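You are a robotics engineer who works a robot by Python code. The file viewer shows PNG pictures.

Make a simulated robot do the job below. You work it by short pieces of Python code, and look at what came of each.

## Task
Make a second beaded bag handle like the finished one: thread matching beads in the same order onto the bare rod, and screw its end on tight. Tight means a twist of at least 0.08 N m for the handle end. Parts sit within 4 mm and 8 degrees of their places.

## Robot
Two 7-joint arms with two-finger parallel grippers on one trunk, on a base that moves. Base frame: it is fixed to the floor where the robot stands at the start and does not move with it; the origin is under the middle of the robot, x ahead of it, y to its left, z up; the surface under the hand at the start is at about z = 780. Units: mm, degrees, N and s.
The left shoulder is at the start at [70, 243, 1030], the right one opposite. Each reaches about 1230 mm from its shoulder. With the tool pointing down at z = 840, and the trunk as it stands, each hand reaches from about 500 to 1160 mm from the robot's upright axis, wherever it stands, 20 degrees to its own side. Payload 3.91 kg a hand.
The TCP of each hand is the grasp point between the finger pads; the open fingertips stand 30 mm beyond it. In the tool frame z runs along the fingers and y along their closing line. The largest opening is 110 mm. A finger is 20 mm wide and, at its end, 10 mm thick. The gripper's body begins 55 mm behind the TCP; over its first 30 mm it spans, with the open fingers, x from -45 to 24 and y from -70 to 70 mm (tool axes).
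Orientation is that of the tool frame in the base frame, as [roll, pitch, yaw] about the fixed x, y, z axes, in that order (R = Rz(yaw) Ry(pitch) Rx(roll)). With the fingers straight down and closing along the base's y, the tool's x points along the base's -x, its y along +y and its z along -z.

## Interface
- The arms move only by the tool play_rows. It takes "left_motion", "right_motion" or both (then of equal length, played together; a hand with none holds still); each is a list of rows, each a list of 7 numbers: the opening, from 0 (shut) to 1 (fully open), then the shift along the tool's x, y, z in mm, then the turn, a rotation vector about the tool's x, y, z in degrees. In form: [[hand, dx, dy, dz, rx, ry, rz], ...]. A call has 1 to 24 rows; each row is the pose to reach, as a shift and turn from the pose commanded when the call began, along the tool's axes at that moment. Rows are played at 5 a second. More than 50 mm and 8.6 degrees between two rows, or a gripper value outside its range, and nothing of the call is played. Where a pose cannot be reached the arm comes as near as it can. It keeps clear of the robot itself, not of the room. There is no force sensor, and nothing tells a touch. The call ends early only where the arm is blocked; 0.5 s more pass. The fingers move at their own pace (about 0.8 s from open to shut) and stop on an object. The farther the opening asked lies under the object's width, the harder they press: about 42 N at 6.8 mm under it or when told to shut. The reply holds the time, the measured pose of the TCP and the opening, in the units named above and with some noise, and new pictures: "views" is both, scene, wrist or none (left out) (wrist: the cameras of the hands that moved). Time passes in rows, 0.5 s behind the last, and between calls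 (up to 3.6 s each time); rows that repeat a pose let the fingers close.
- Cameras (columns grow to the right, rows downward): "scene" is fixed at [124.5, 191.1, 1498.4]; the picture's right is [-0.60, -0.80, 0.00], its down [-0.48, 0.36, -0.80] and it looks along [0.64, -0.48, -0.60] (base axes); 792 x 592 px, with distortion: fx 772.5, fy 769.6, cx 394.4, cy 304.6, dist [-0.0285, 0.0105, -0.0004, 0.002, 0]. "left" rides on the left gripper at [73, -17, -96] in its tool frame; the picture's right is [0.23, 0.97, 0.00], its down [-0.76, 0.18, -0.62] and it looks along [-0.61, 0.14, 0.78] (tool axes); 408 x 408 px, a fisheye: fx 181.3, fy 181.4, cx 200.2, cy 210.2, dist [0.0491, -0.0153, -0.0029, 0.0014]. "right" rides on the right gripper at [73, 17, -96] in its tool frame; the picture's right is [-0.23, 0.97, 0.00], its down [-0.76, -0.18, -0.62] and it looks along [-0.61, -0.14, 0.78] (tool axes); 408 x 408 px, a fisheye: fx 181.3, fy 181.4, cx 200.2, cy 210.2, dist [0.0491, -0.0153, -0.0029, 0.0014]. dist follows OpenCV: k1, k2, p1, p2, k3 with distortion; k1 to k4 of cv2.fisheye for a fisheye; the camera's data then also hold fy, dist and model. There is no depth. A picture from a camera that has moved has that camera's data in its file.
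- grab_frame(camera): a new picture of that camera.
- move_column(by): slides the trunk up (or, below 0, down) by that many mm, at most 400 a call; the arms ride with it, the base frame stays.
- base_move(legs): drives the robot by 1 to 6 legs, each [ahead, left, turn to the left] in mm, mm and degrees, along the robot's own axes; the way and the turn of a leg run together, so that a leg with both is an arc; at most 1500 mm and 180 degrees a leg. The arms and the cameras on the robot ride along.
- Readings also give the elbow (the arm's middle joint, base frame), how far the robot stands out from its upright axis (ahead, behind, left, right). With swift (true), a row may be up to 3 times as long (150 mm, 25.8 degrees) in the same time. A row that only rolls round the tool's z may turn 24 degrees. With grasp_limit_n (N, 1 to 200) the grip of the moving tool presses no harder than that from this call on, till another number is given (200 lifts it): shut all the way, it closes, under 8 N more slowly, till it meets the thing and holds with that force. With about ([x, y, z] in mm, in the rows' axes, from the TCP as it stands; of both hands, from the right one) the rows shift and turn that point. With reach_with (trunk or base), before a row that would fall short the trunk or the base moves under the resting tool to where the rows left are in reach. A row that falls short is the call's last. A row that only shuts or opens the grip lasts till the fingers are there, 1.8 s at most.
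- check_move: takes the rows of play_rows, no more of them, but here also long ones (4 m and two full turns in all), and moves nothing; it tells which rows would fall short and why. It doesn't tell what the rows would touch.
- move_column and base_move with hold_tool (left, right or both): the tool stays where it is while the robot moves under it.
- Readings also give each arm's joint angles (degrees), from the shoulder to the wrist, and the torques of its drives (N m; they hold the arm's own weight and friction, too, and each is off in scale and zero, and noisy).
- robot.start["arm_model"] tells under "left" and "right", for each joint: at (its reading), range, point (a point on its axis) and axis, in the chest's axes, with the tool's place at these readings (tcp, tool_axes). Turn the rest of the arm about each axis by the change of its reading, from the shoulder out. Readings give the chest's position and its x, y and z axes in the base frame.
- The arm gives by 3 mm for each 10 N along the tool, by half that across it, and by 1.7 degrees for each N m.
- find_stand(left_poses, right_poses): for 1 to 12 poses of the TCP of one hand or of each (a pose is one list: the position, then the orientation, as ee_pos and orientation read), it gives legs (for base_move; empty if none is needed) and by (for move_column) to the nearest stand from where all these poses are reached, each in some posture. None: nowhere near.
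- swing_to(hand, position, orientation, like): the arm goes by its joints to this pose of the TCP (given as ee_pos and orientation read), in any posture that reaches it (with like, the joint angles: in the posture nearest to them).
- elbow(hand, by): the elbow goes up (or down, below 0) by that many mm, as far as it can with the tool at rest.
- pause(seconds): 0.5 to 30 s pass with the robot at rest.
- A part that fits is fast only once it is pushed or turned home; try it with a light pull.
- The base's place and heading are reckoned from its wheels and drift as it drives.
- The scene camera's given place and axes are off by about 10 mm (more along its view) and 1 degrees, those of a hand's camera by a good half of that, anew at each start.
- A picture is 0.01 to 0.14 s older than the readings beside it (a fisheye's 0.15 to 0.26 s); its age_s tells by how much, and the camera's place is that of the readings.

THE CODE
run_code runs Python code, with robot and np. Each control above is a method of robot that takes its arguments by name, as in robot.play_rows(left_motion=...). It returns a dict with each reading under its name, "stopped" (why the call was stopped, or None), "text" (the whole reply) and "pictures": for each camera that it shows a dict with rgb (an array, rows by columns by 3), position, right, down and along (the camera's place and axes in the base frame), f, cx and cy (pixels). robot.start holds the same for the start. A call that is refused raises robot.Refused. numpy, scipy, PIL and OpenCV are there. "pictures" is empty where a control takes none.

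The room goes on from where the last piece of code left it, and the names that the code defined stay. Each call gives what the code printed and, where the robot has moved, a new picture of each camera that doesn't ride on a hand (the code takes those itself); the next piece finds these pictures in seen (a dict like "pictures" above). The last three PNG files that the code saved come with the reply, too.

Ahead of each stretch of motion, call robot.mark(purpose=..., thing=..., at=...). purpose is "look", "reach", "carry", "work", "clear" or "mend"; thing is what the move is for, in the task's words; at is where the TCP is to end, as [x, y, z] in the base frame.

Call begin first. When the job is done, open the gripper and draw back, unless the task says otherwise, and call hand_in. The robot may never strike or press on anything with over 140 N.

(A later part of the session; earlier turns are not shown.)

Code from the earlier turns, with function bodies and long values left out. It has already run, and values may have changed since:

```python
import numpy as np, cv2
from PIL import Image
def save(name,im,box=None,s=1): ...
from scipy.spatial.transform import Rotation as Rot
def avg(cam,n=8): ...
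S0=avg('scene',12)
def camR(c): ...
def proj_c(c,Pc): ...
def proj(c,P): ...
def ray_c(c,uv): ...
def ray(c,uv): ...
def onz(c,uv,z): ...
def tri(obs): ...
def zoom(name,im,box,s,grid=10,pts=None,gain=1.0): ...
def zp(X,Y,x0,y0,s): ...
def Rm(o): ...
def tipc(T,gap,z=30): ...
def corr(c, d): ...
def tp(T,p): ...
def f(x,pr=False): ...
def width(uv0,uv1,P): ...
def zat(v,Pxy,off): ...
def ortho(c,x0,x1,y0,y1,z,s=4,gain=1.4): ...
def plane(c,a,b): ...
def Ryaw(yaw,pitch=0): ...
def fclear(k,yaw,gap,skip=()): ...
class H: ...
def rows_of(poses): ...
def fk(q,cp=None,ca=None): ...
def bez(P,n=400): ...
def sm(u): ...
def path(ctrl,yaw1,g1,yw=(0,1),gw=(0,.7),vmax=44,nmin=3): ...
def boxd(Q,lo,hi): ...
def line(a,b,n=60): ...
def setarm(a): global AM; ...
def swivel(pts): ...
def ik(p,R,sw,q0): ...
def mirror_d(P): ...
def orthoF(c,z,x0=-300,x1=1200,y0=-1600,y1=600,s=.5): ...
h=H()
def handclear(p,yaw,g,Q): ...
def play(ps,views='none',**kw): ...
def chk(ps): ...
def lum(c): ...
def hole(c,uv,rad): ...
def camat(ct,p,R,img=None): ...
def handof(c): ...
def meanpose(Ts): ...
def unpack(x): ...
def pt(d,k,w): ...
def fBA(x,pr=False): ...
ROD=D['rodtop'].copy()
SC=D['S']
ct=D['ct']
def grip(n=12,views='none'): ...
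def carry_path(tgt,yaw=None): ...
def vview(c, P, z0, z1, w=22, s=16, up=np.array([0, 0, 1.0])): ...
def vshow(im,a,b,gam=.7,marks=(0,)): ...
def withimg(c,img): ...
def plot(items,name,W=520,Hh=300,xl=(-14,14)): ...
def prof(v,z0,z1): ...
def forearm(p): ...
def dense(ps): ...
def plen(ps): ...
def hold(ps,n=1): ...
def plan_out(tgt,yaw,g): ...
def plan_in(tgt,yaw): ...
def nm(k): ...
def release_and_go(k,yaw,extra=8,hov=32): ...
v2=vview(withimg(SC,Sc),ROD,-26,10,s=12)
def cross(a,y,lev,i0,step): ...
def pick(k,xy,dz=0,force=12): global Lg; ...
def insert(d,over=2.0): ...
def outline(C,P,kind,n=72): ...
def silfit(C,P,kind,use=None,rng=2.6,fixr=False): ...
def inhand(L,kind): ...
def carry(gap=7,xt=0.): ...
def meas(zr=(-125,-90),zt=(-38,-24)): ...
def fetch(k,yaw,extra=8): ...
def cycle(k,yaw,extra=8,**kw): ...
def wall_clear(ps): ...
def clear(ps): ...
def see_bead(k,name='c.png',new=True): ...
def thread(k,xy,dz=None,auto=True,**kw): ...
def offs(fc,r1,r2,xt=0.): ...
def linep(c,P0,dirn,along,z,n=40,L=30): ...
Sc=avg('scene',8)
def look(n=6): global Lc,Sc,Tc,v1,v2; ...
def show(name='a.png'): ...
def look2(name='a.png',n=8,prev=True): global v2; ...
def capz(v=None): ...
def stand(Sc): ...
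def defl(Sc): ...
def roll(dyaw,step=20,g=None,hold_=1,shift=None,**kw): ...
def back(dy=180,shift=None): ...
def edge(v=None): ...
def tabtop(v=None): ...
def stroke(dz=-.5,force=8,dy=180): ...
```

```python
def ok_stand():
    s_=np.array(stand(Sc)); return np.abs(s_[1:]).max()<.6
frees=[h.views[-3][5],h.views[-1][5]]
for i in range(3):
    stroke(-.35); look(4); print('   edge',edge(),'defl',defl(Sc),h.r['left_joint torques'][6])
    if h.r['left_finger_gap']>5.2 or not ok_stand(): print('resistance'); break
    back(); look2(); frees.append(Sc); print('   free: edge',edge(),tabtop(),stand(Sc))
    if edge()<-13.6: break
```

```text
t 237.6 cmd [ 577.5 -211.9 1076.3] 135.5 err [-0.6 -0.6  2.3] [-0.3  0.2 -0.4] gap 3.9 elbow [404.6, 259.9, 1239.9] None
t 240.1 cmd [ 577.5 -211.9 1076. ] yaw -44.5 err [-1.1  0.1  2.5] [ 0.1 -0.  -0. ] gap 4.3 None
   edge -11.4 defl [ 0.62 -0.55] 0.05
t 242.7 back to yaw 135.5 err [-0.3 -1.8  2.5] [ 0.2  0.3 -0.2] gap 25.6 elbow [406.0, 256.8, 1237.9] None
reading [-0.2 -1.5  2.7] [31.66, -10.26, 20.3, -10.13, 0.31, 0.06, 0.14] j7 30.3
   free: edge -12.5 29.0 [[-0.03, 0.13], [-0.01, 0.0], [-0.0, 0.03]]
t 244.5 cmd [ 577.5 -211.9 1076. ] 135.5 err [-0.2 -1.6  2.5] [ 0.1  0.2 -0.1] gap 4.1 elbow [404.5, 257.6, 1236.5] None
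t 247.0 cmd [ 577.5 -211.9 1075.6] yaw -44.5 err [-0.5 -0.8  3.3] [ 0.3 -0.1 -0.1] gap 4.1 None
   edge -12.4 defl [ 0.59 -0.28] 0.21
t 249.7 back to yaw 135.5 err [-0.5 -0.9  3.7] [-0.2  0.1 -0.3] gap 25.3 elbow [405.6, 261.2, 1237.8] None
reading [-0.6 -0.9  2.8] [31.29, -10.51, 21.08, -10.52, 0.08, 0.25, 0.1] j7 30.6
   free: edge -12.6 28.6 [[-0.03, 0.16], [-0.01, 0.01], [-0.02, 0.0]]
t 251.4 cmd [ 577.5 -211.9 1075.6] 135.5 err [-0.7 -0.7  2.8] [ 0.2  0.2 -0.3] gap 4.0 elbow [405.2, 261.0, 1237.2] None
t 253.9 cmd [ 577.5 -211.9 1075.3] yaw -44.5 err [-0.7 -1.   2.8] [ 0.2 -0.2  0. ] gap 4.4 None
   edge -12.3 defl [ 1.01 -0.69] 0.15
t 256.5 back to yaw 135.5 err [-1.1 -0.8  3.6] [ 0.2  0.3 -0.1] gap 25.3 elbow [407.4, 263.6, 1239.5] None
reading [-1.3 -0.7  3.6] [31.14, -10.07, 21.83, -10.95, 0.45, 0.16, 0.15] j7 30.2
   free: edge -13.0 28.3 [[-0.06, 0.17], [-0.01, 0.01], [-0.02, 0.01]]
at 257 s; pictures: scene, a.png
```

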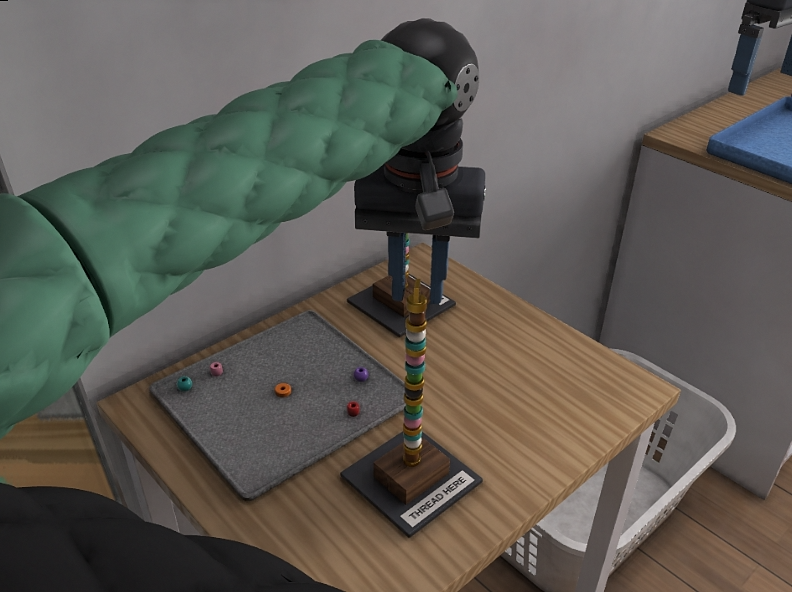

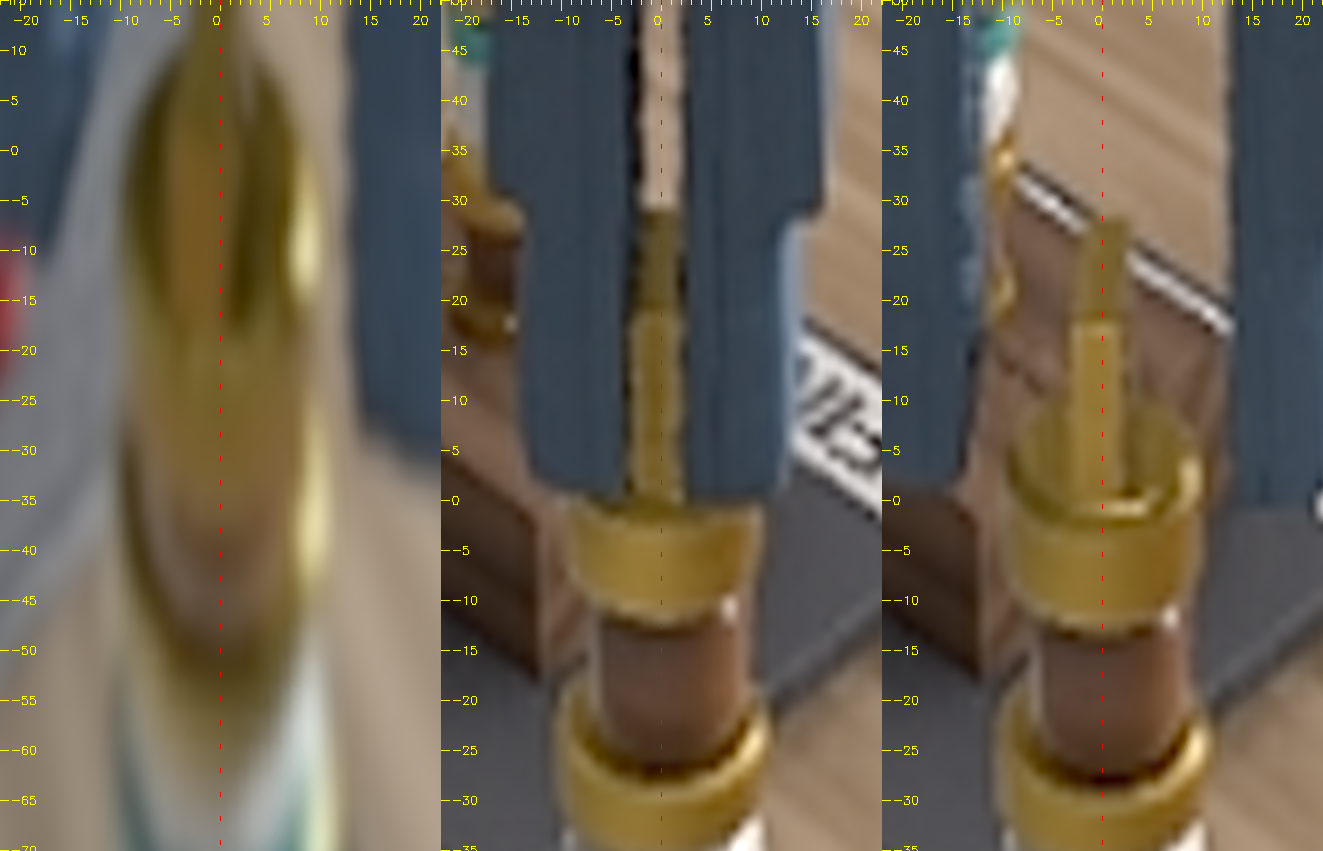

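```python
def careful_stroke(dz=-.3,force=8):
    play([(h.p,h.yaw,0.)],grasp_limit_n=force)
    for j in range(3):
        roll(-60,step=22,shift=[0,0,dz] if j==0 else None,hold_=0); look(3)
        print('   j7 torque',h.r['left_joint torques'][6],'stand',stand(Sc)[1:])
        if h.r['left_finger_gap']>5.2 or not ok_stand(): print('RESISTANCE'); look2(); return True
    return False
for i in range(3):
    if careful_stroke(): break
    back(); look2(); frees.append(Sc); print('   free: edge',edge(),tabtop(),stand(Sc))
```

```text
t 258.6 cmd [ 577.5 -211.9 1075.3] 135.5 err [-0.9 -0.9  2.6] [ 0.2  0.3 -0. ] gap 4.6 elbow [405.9, 257.5, 1235.1] None
t 259.7 cmd [ 577.5 -211.9 1075. ] yaw 75.5 err [-1.   0.   2.2] [0.3 0.1 0.1] gap 4.6 None
   j7 torque 0.12 stand [[-0.02, 0.01], [-0.02, 0.01]]
t 260.8 cmd [ 577.5 -211.9 1075. ] yaw 15.5 err [-1.1  0.2  2. ] [ 0.1 -0.1  0.1] gap 4.7 None
   j7 torque 0.07 stand [[-0.01, -0.0], [-0.02, -0.01]]
t 262.0 cmd [ 577.5 -211.9 1075. ] yaw -44.5 err [-0.9 -0.1  1.9] [ 0.2 -0.2  0. ] gap 4.7 None
   j7 torque 0.15 stand [[-0.01, 0.01], [-0.02, -0.01]]
t 264.7 back to yaw 135.5 err [-1.1  0.2  2.6] [ 0.   0.4 -0.4] gap 24.8 elbow [403.8, 259.2, 1237.2] None
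reading [-1.3 -0.2  3.2] [31.76, -10.54, 21.28, -9.84, 0.24, 0.17, 0.04] j7 30.4
   free: edge -13.8 28.0 [[-0.04, 0.15], [-0.0, 0.0], [-0.02, -0.01]]
t 266.4 cmd [ 577.5 -211.9 1075. ] 135.5 err [-0.9  0.5  2.3] [ 0.1  0.4 -0.3] gap 4.3 elbow [405.1, 259.3, 1235.2] None
t 267.7 cmd [ 577.5 -211.9 1074.7] yaw 75.5 err [-0.8  0.1  2.2] [ 0.1  0.2 -0.1] gap 4.3 None
   j7 torque 0.1 stand [[0.0, 0.02], [-0.02, 0.02]]
t 269.1 cmd [ 577.5 -211.9 1074.7] yaw 15.5 err [-1.2 -0.2  2.1] [0.1 0.  0.2] gap 4.3 None
   j7 torque 0.19 stand [[-0.01, 0.02], [-0.01, 0.02]]
t 270.3 cmd [ 577.5 -211.9 1074.7] yaw -44.5 err [-1.1 -2.1  2.6] [ 0.2 -0.  -0.1] gap 4.3 None
   j7 torque 0.08 stand [[0.01, 0.03], [-0.02, -0.01]]
t 273.2 back to yaw 135.5 err [-1.9 -0.6  3.3] [-0.2  0.  -0.3] gap 25.4 elbow [406.9, 260.7, 1235.6] None
reading [-1.6 -0.6  3.7] [31.07, -10.98, 21.0, -10.86, 0.21, 0.1, 0.1] j7 30.6
   free: edge -14.0 27.8 [[-0.03, 0.14], [0.01, 0.02], [-0.02, -0.01]]
t 275.1 cmd [ 577.5 -211.9 1074.7] 135.5 err [0.2 0.  1.3] [ 0.3  0.3 -0.3] gap 4.4 elbow [404.2, 261.2, 1231.3] None
t 276.3 cmd [ 577.5 -211.9 1074.4] yaw 75.5 err [-1.1 -1.   3.1] [0.2 0.3 0.1] gap 4.6 None
   j7 torque 0.18 stand [[0.0, 0.01], [-0.02, 0.03]]
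t 277.8 cmd [ 577.5 -211.9 1074.4] yaw 15.5 err [-1.1 -1.   3.1] [ 0.2 -0.  -0.8] gap 8.6 None
   j7 torque -0.1 stand [[99.0, 99.0], [99.0, 99.0]]
RESISTANCE
reading [-1.5 -0.7  3.4] [33.12, -8.73, 20.53, -8.46, 0.38, 0.05, -0.1] j7 -85.1
at 278 s; pictures: scene, a.png
```

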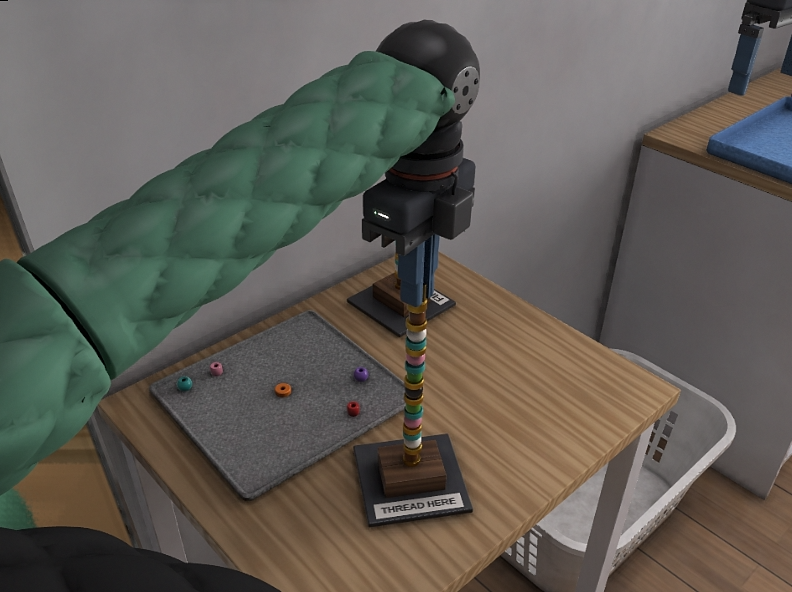

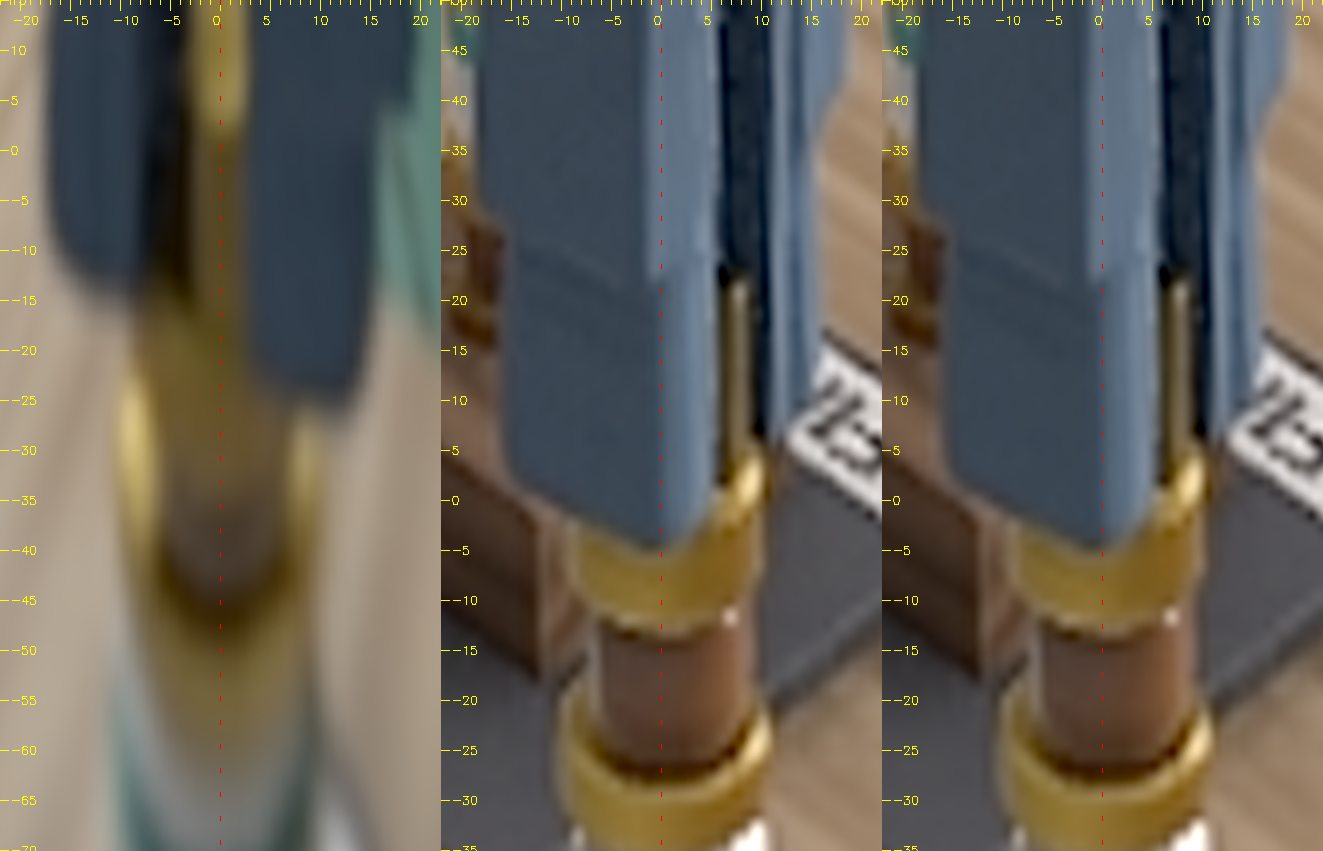

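```python
tq=[h.r['left_joint torques'][6]]
for i in range(2):
    r=robot.pause(seconds=.5); tq.append(r['left_joint torques'][6]); print(r['left_finger_gap'],r['left_joint torques'],r['left_orientation'])
free=[l[3]['left_joint torques'][6] for l in h.log if l[2]==0 and l[0][2]<1079 and abs(l[0][0]-577.5)<.3 and l[1]<100][:-1]
print('loaded',tq,'free mean %.3f sd %.3f n %d'%(np.mean(free),np.std(free),len(free)))
Sx=avg('scene',8)
Image.fromarray(np.hstack([ortho(withimg(SC,s_),490,680,-305,-115,790,s=4,gain=1.6) for s_ in (S0,Sx)])).save('a.png')
Image.fromarray(np.hstack([ortho(withimg(SC,s_),520,640,-270,-150,816.5,s=6,gain=1.8) for s_ in (S0,Sx)])).save('b.png')
```

```text
8.6 [33.14, -9.21, 21.2, -7.8, 0.39, 0.23, -0.14] [-179.8, 0.0, 16.3]
8.6 [32.59, -8.13, 20.84, -7.66, 0.19, 0.23, -0.17] [-179.8, 0.0, 16.3]
loaded [-0.1, -0.14, -0.17] free mean 0.139 sd 0.060 n 12
at 279 s; pictures: scene, a.png, b.png
```

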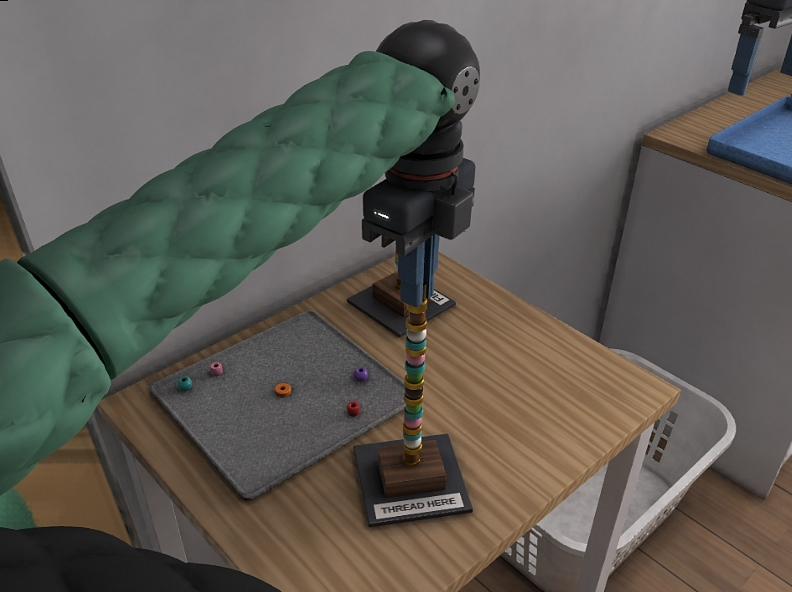

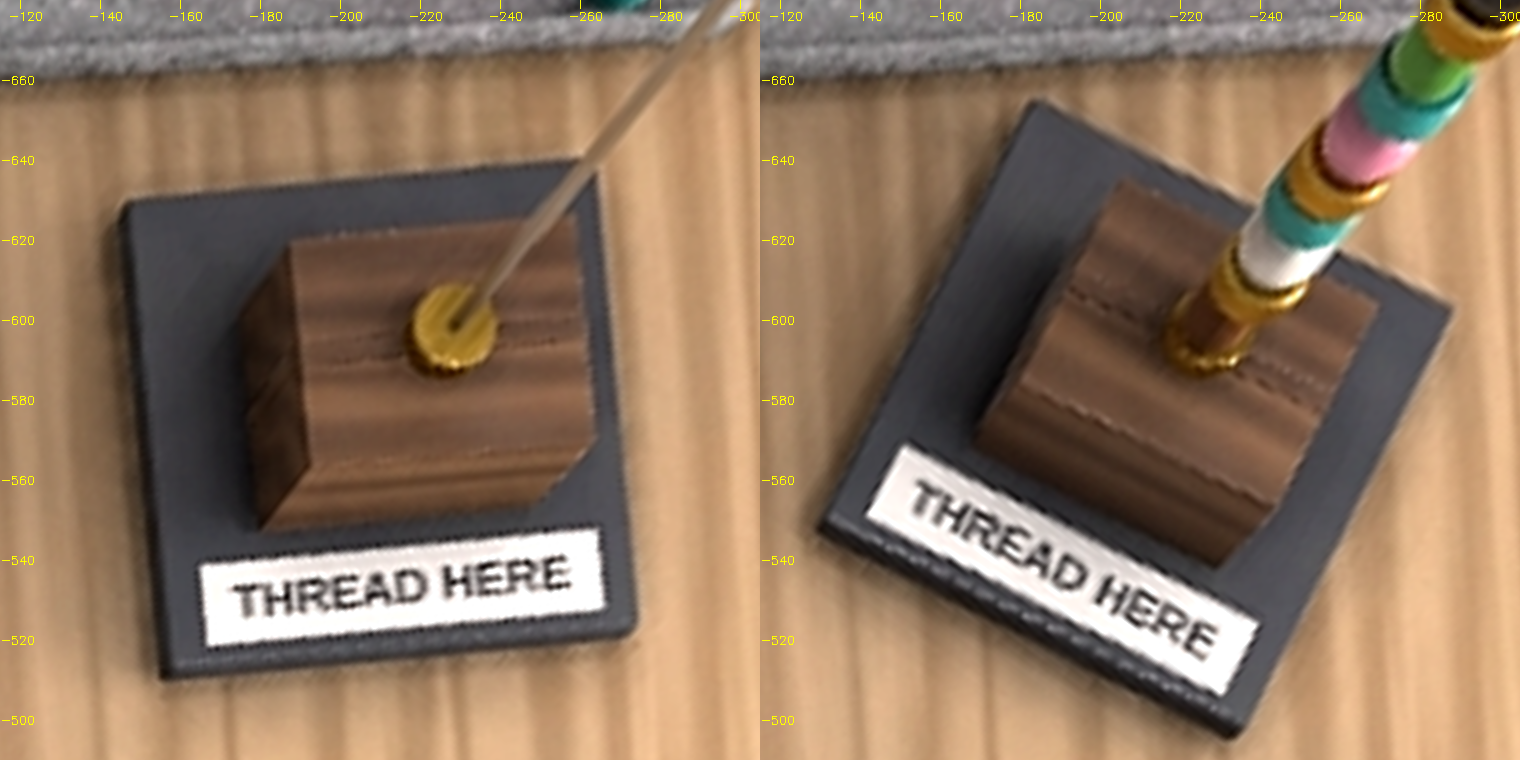

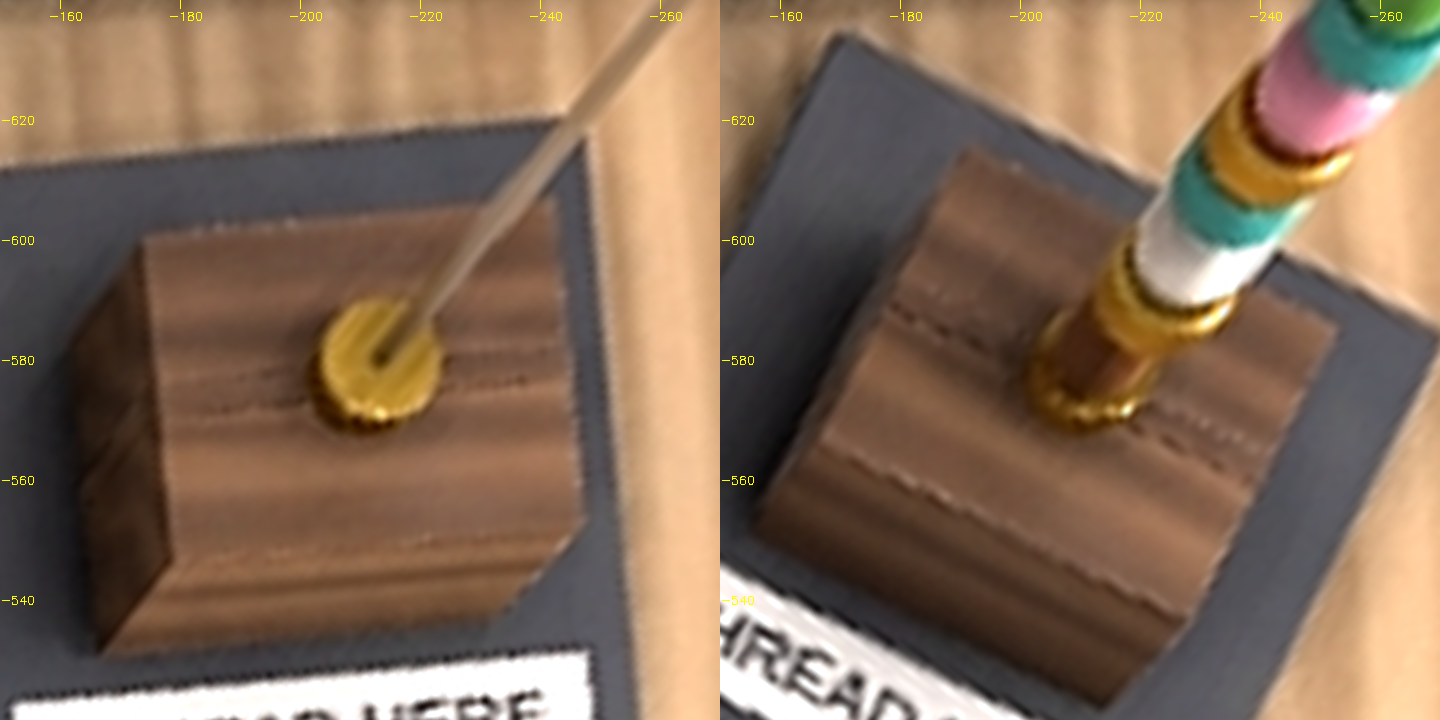

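```python
def Rtilt(az,th):
    u=np.array([np.cos(np.radians(az)),np.sin(np.radians(az)),0]); s_,c_=np.sin(np.radians(th)),np.cos(np.radians(th))
    z=-s_*u-[0,0,c_]; x=c_*u-[0,0,s_]; return np.c_[x,np.cross(z,x),z]
def hc(p,R,g,Q):
    q=(Q-p)@R; w=g*55
    d=min(boxd(q,(-10,w,-55),(10,w+15,31)),boxd(q,(-10,-w-15,-55),(10,-w,31)),boxd(q,(-45,-70,-85),(24,70,-55)),boxd(q,(-55,-70,-125),(30,70,-85)),np.linalg.norm(q-[84,-19,-108],axis=1).min()-34)
    zz=np.clip(q[:,2],-190,-115); return min(d,np.linalg.norm(q-np.c_[0*zz,0*zz,zz],axis=1).min()-52)
def playR(ps,**kw):
    out=robot.play_rows(left_motion=rows_of(ps),**kw); h.p,h.R,h.g=np.array(ps[-1][0]),ps[-1][1],ps[-1][2]; h.r=out
    e=np.degrees(Rot.from_matrix(h.R.T@Rm(out['left_orientation'])).as_rotvec())
    print('t',out['time'],'cmd',h.p.round(1),'err',(np.array(out['left_ee_pos'])-h.p).round(1),e.round(1),'gap',out['left_finger_gap'],'elbow',out['left_elbow'],out['left_joint angles'],out['stopped'])
    if out['stopped']: print(out['text']); raise RuntimeError('stopped')
AZ,TH=62.8,42.; BC=np.array([576.3,-210.6]); RG=Rtilt(AZ,TH); ua=np.array([np.cos(np.radians(AZ)),np.sin(np.radians(AZ)),0])
PG=np.r_[BC,802.5]+14*ua-30*RG[:,2]+h.off; PP=PG-50*RG[:,2]
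Cv=bez([h.p,h.p+[0,0,85],h.p+ua*130+[0,0,60],PP+ua*70+[0,0,110],PP]); sC=np.r_[0,np.cumsum(np.linalg.norm(np.diff(Cv,axis=0),axis=1))]
n=16; v_=np.minimum(1,np.minimum((np.arange(n)+.7)/3,(n-np.arange(n)-.5)/3.5)); u=np.cumsum(v_)/v_.sum(); t_=np.arange(1,n+1)/n
ps=[(np.array([np.interp(a*sC[-1],sC,Cv[:,i]) for i in range(3)]),Rtilt(h.yaw+(AZ-h.yaw)*np.clip((t-.15)/.75,0,1),TH*np.clip((t-.25)/.65,0,1)),(26+(76-26)*np.clip((t-.2)/.4,0,1))/110) for a,t in zip(u,t_)]
HQ=line([577,-211,815],[577,-211,1065],100)
for p,R,g in ps: print(p.round(),round(hc(p-h.off,R,g,HQ)-10),round(mirror_d(p-190*R[:,2])[0]),(p+R@[84,-19,-108]).round())
print('grip',hc(PG-h.off,RG,55/110,HQ[15:])-10,(PG-h.off+RG@[84,-19,-108]).round())
def turned(a):
    Q=Rot.from_euler('z',a,degrees=True).as_matrix(); c=np.r_[BC,0]+h.off; return c+Q@(PG-c)+np.array([1,-.5,0])*a/32.7,Q@RG
print(robot.check_move(left_motion=rows_of(ps+[(PG,RG,.7),(*turned(16),0),(*turned(32.7),0)]))['text'])
```

```text
[ 578. -212. 1081.] 1 378 [ 654. -171. 1189.]
[ 579. -208. 1096.] 2 375 [ 655. -168. 1204.]
[ 587. -194. 1114.] 11 360 [ 661. -150. 1222.]
[ 599. -169. 1115.] 23 334 [ 670. -121. 1223.]
[ 610. -149. 1100.] 34 298 [ 684.  -92. 1202.]
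[ 617. -133. 1078.] 48 267 [ 693.  -68. 1173.]
[ 622. -123. 1053.] 59 242 [ 699.  -49. 1141.]
[ 625. -117. 1026.] 62 220 [ 702.  -35. 1106.]
[ 627. -115.  998.] 66 203 [ 701.  -24. 1071.]
[ 626. -116.  971.] 69 189 [ 697.  -16. 1035.]
[ 624. -119.  943.] 66 180 [691. -12. 998.]
[ 621. -125.  916.] 61 174 [682. -11. 963.]
[ 616. -134.  890.] 55 172 [671. -13. 927.]
[ 612. -142.  872.] 49 172 [660. -16. 900.]
[ 609. -147.  862.] 46 174 [654. -19. 886.]
[ 608. -149.  859.] 44 176 [653. -21. 883.]
grip 27.47039431864824 [637. -52. 849.]
every row is in reach
at 279 s; pictures: scene
```

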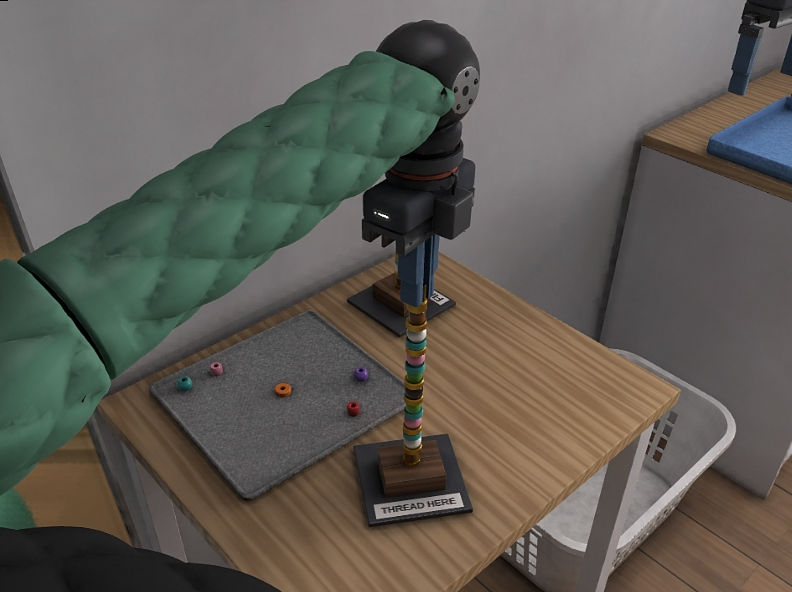

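```python
robot.mark(purpose='clear',thing='handle end',at=h.p.tolist())
playR([(h.p.copy(),h.R,34/110)])
ps=[(p,R,max(g,34/110)) for p,R,g in ps]
robot.mark(purpose='mend',thing='turn the stand back by its wooden block',at=(PG-h.off).tolist())
playR(ps+[ps[-1]])
Lc=avg('left',6); Sc=avg('scene',6); Tc=meanpose([(np.array(h.r['left_ee_pos']),Rm(h.r['left_orientation'])),handof(Lc)]); print((Tc[0]-h.p+h.off).round(1))
C=camat(ct,*Tc,Lc); va=np.array([-ua[1],ua[0],0])
blk=np.array([np.r_[BC,z]+a*ua+b*va for z in(792,815.3) for a in(-34.5,34.5) for b in(-27.5,27.5)])
zoom('a.png',Lc['rgb'],(120,100,290,250),6,gain=1.6,pts=proj(C,blk))
zoom('b.png',Sc['rgb'],(330,380,490,535),6,gain=1.6,pts=proj(SC,blk))
```

```text
t 279.5 cmd [ 577.5 -211.9 1074.4] err [-1.1 -1.4  2.6] [ 0.4 -0.  -0.5] gap 34.2 elbow [438.9, 261.2, 1166.8] [109.8, 47.4, -82.8, 123.2, 113.1, -100.5, -85.4] None
t 283.1 cmd [ 608.3 -149.3  858.8] err [-1.6  1.2  3. ] [ 0.1 -0.  -0.2] gap 76.3 elbow [343.5, 355.2, 1019.4] [88.4, 63.4, -90.3, 118.9, 127.0, -70.5, -68.9] None
[-0.6  0.9 -0.4]
at 283 s; pictures: scene, a.png, b.png
```

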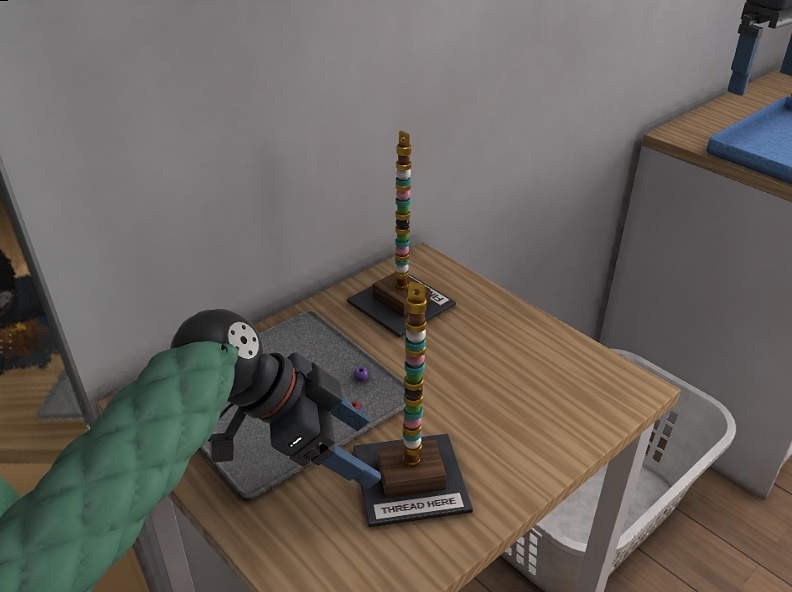

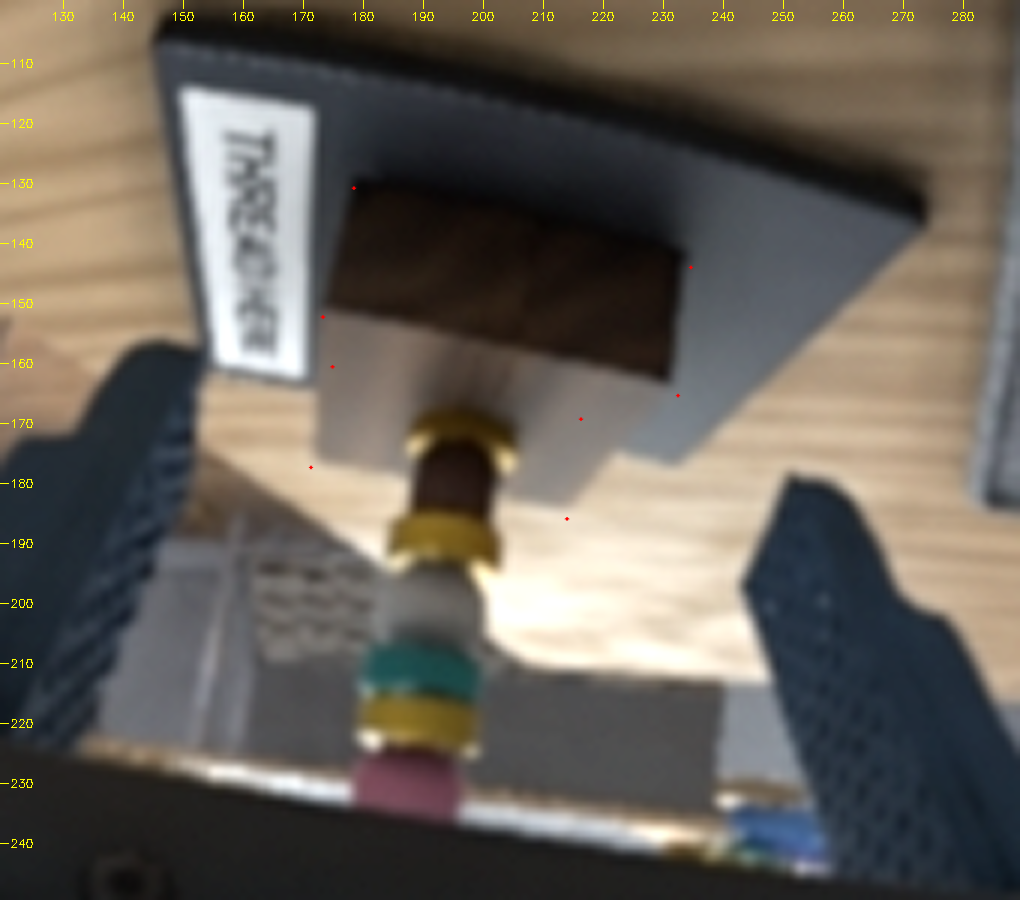

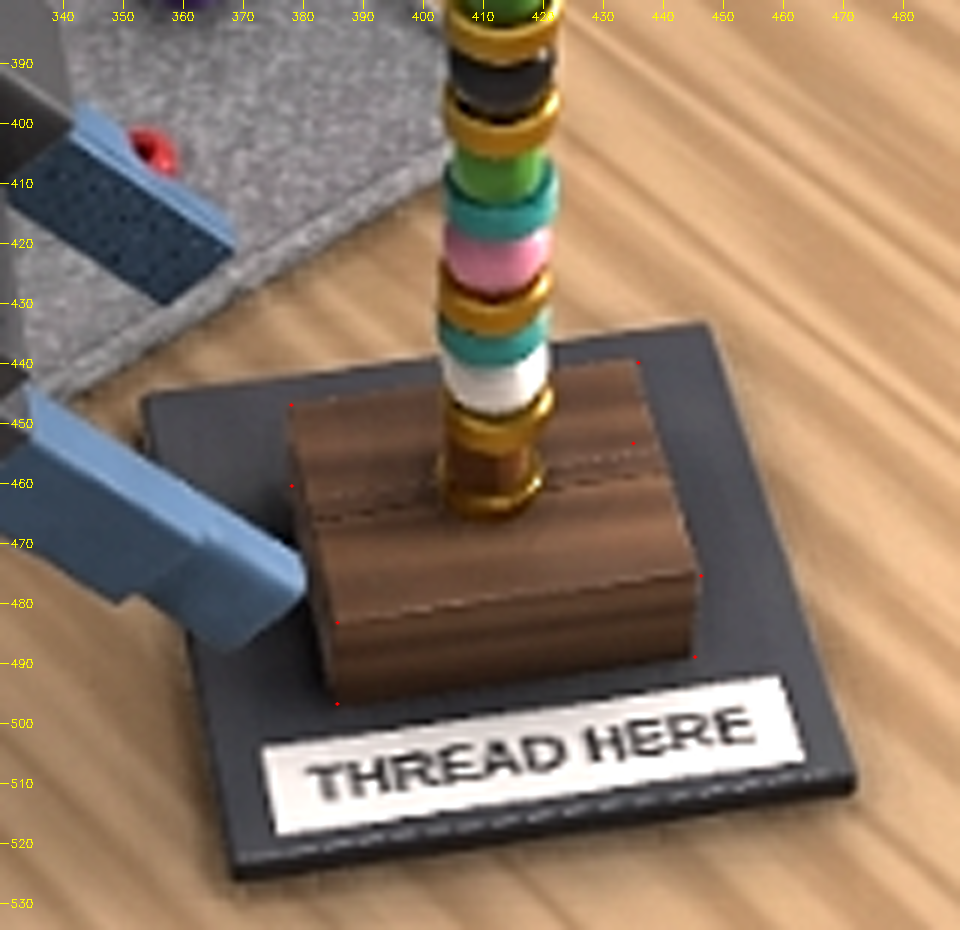

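```python
PG=PG+[0,0,-.5]; p0=h.p.copy()
ps=[(p0+(PG-p0)*t,RG,h.g) for t in(.15,.45,.75,.94,1,1)]+[(PG,RG,0.)]
playR(ps,grasp_limit_n=25)
assert 50<h.r['left_finger_gap']<59
playR([(*turned(32.7*t),0.) for t in(.08,.25,.45,.65,.83,.95,1,1)])
Sx=avg('scene',6); print(stand(Sx))
Image.fromarray(np.hstack([ortho(withimg(SC,s_),490,680,-305,-115,790,s=4,gain=1.6) for s_ in (S0,Sx)])).save('a.png')
```

```text
t 285.6 cmd [ 593.  -179.   821.2] err [-0.6  0.5  2.8] [-0.  -0.  -0.2] gap 56.3 elbow [357.4, 344.1, 1005.9] [84.8, 61.6, -91.4, 121.0, 122.7, -65.7, -67.2] None
t 287.3 cmd [ 575.2 -175.9  821.2] err [-1.8  0.6  2.7] [ 0.3 -0.1  0.3] gap 56.3 elbow [300.6, 375.5, 1015.5] [88.2, 68.8, -95.8, 131.8, 104.2, -46.6, -30.5] None
[[0.78, 6.0], [-0.44, 1.7], [-2.39, 0.38]]
at 287 s; pictures: scene, a.png
```

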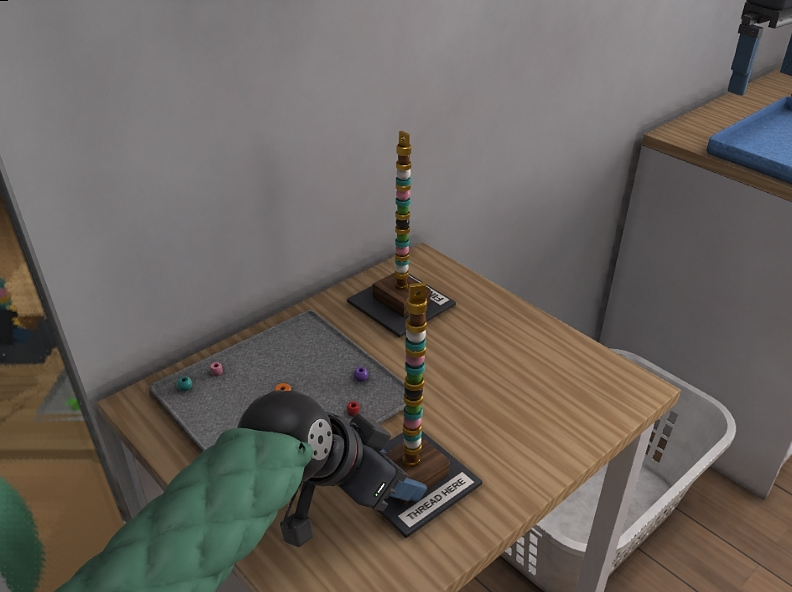

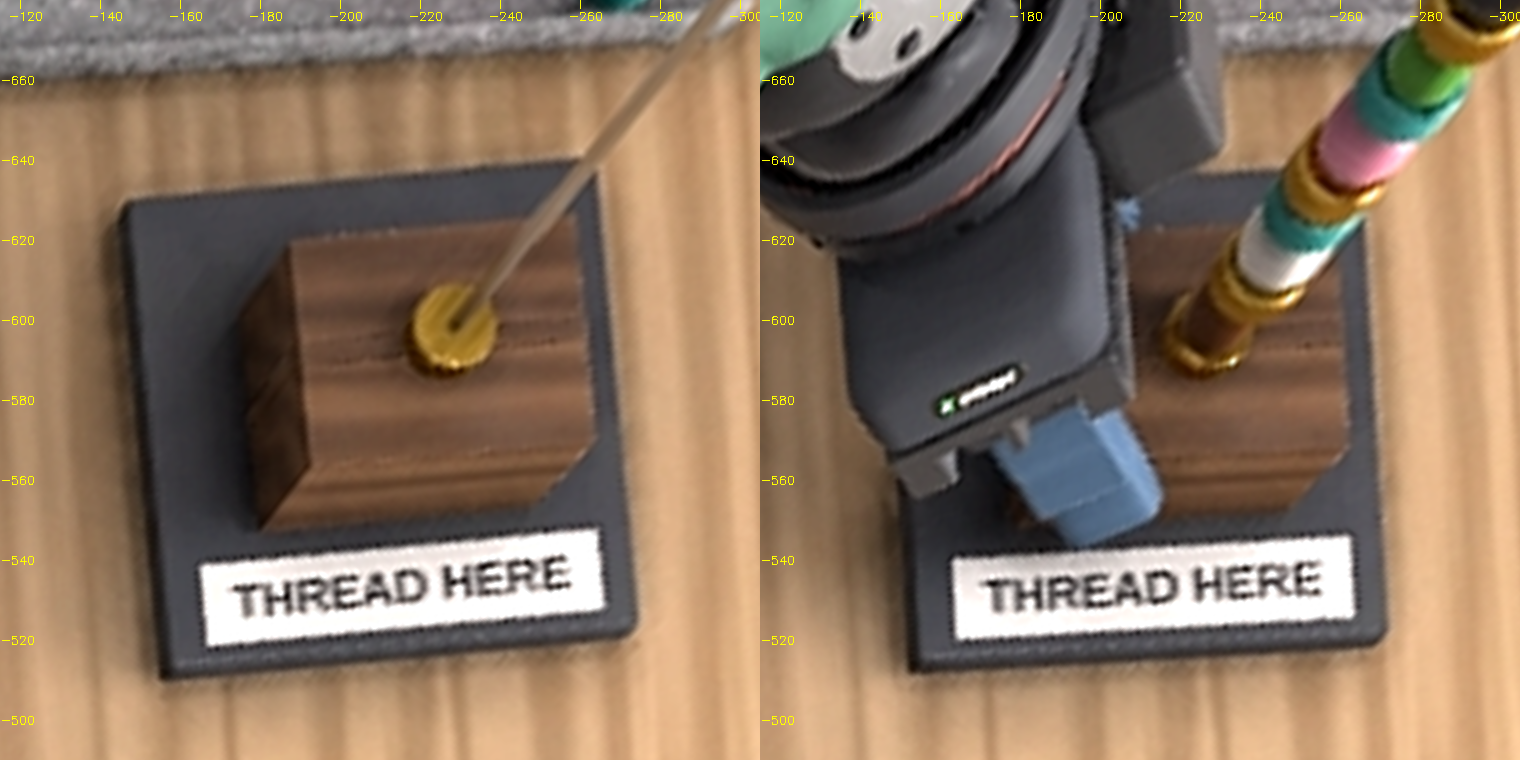

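```python
az=AZ+32.7; ub=np.array([np.cos(np.radians(az)),np.sin(np.radians(az)),0]); p0=h.p.copy(); zt=h.R[:,2]
PE=np.array([600.,-85,1010])
Cv=bez([p0,p0-90*zt,PE+[-15,-5,-80],PE]); sC=np.r_[0,np.cumsum(np.linalg.norm(np.diff(Cv,axis=0),axis=1))]
n=9; v_=np.minimum(1,np.minimum((np.arange(n)+.7)/2.5,(n-np.arange(n)-.5)/3)); u=np.cumsum(v_)/v_.sum(); t_=np.arange(1,n+1)/n
ps=[(np.array([np.interp(a*sC[-1],sC,Cv[:,i]) for i in range(3)]),Rtilt(az,TH-30*np.clip((t-.35)/.65,0,1)),(78+32*np.clip((t-.3)/.4,0,1))/110) for a,t in zip(u,t_)]
cl=[round(hc(p-h.off,R,g,HQ)-10) for p,R,g in ps]; print(cl,[round(mirror_d(p-190*R[:,2])[0]) for p,R,g in ps]); assert min(cl)>15
t=robot.check_move(left_motion=rows_of(ps))['text']; print(t); assert t.startswith('every')
robot.mark(purpose='clear',thing='stand with the new handle',at=PE.tolist())
playR([(p0,h.R,78/110)]+ps)
Sx=avg('scene',10); print(stand(Sx))
a=vview(withimg(SC,Sx),ROD,-232,38,w=20,s=4); F_=onz(SC,(401.5,284.5),819); b=vview(withimg(SC,S0),np.r_[F_[:2],ROD[2]],-232,38,w=20,s=4)
Image.fromarray(np.hstack([vshow(*a[:3],marks=()),vshow(*b[:3],marks=())])).save('a.png')
Image.fromarray(np.hstack([ortho(withimg(SC,s_),490,930,-310,-20,790,s=2,gain=1.6) for s_ in (S0,Sx)])).save('b.png')
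```

```text
[30, 36, 50, 66, 79, 88, 90, 85, 80] [266, 261, 253, 248, 244, 241, 242, 245, 251]
every row is in reach
t 290.6 cmd [ 600.  -85. 1010.] err [-1.7 -1.5  2.1] [ 0.2 -0.2  0. ] gap 109.9 elbow [314.1, 362.4, 1109.9] [107.6, 65.5, -89.0, 124.8, 110.5, -88.5, -23.6] None
[[-0.38, -0.77], [-0.48, 1.13], [-1.95, 0.17]]
at 291 s; pictures: scene, a.png, b.png
```

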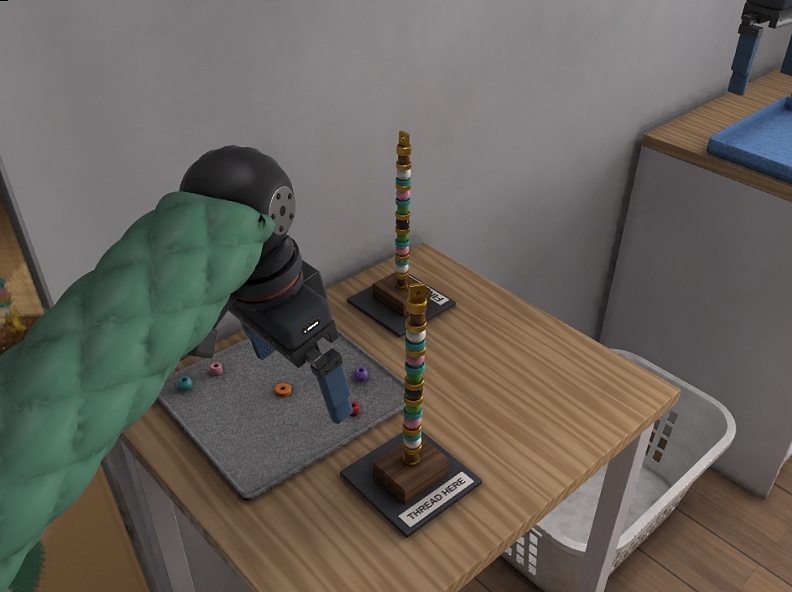

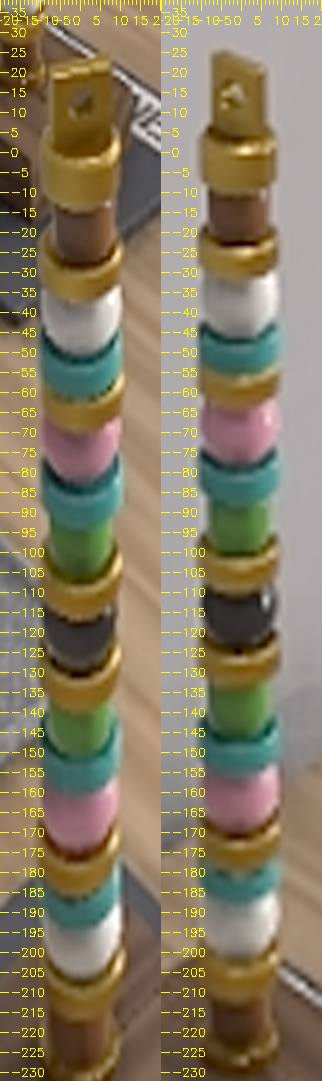

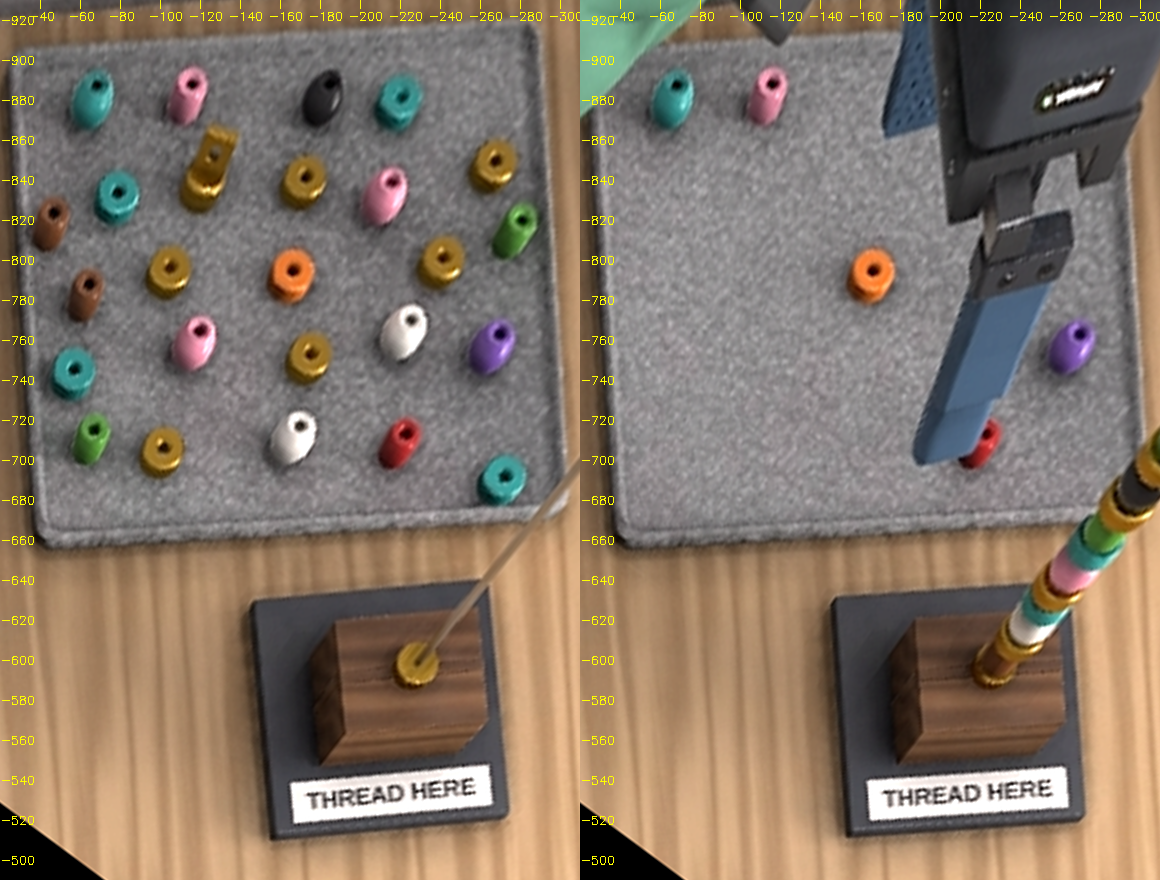

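Request:
hand_in()

```text
Handed in.
```

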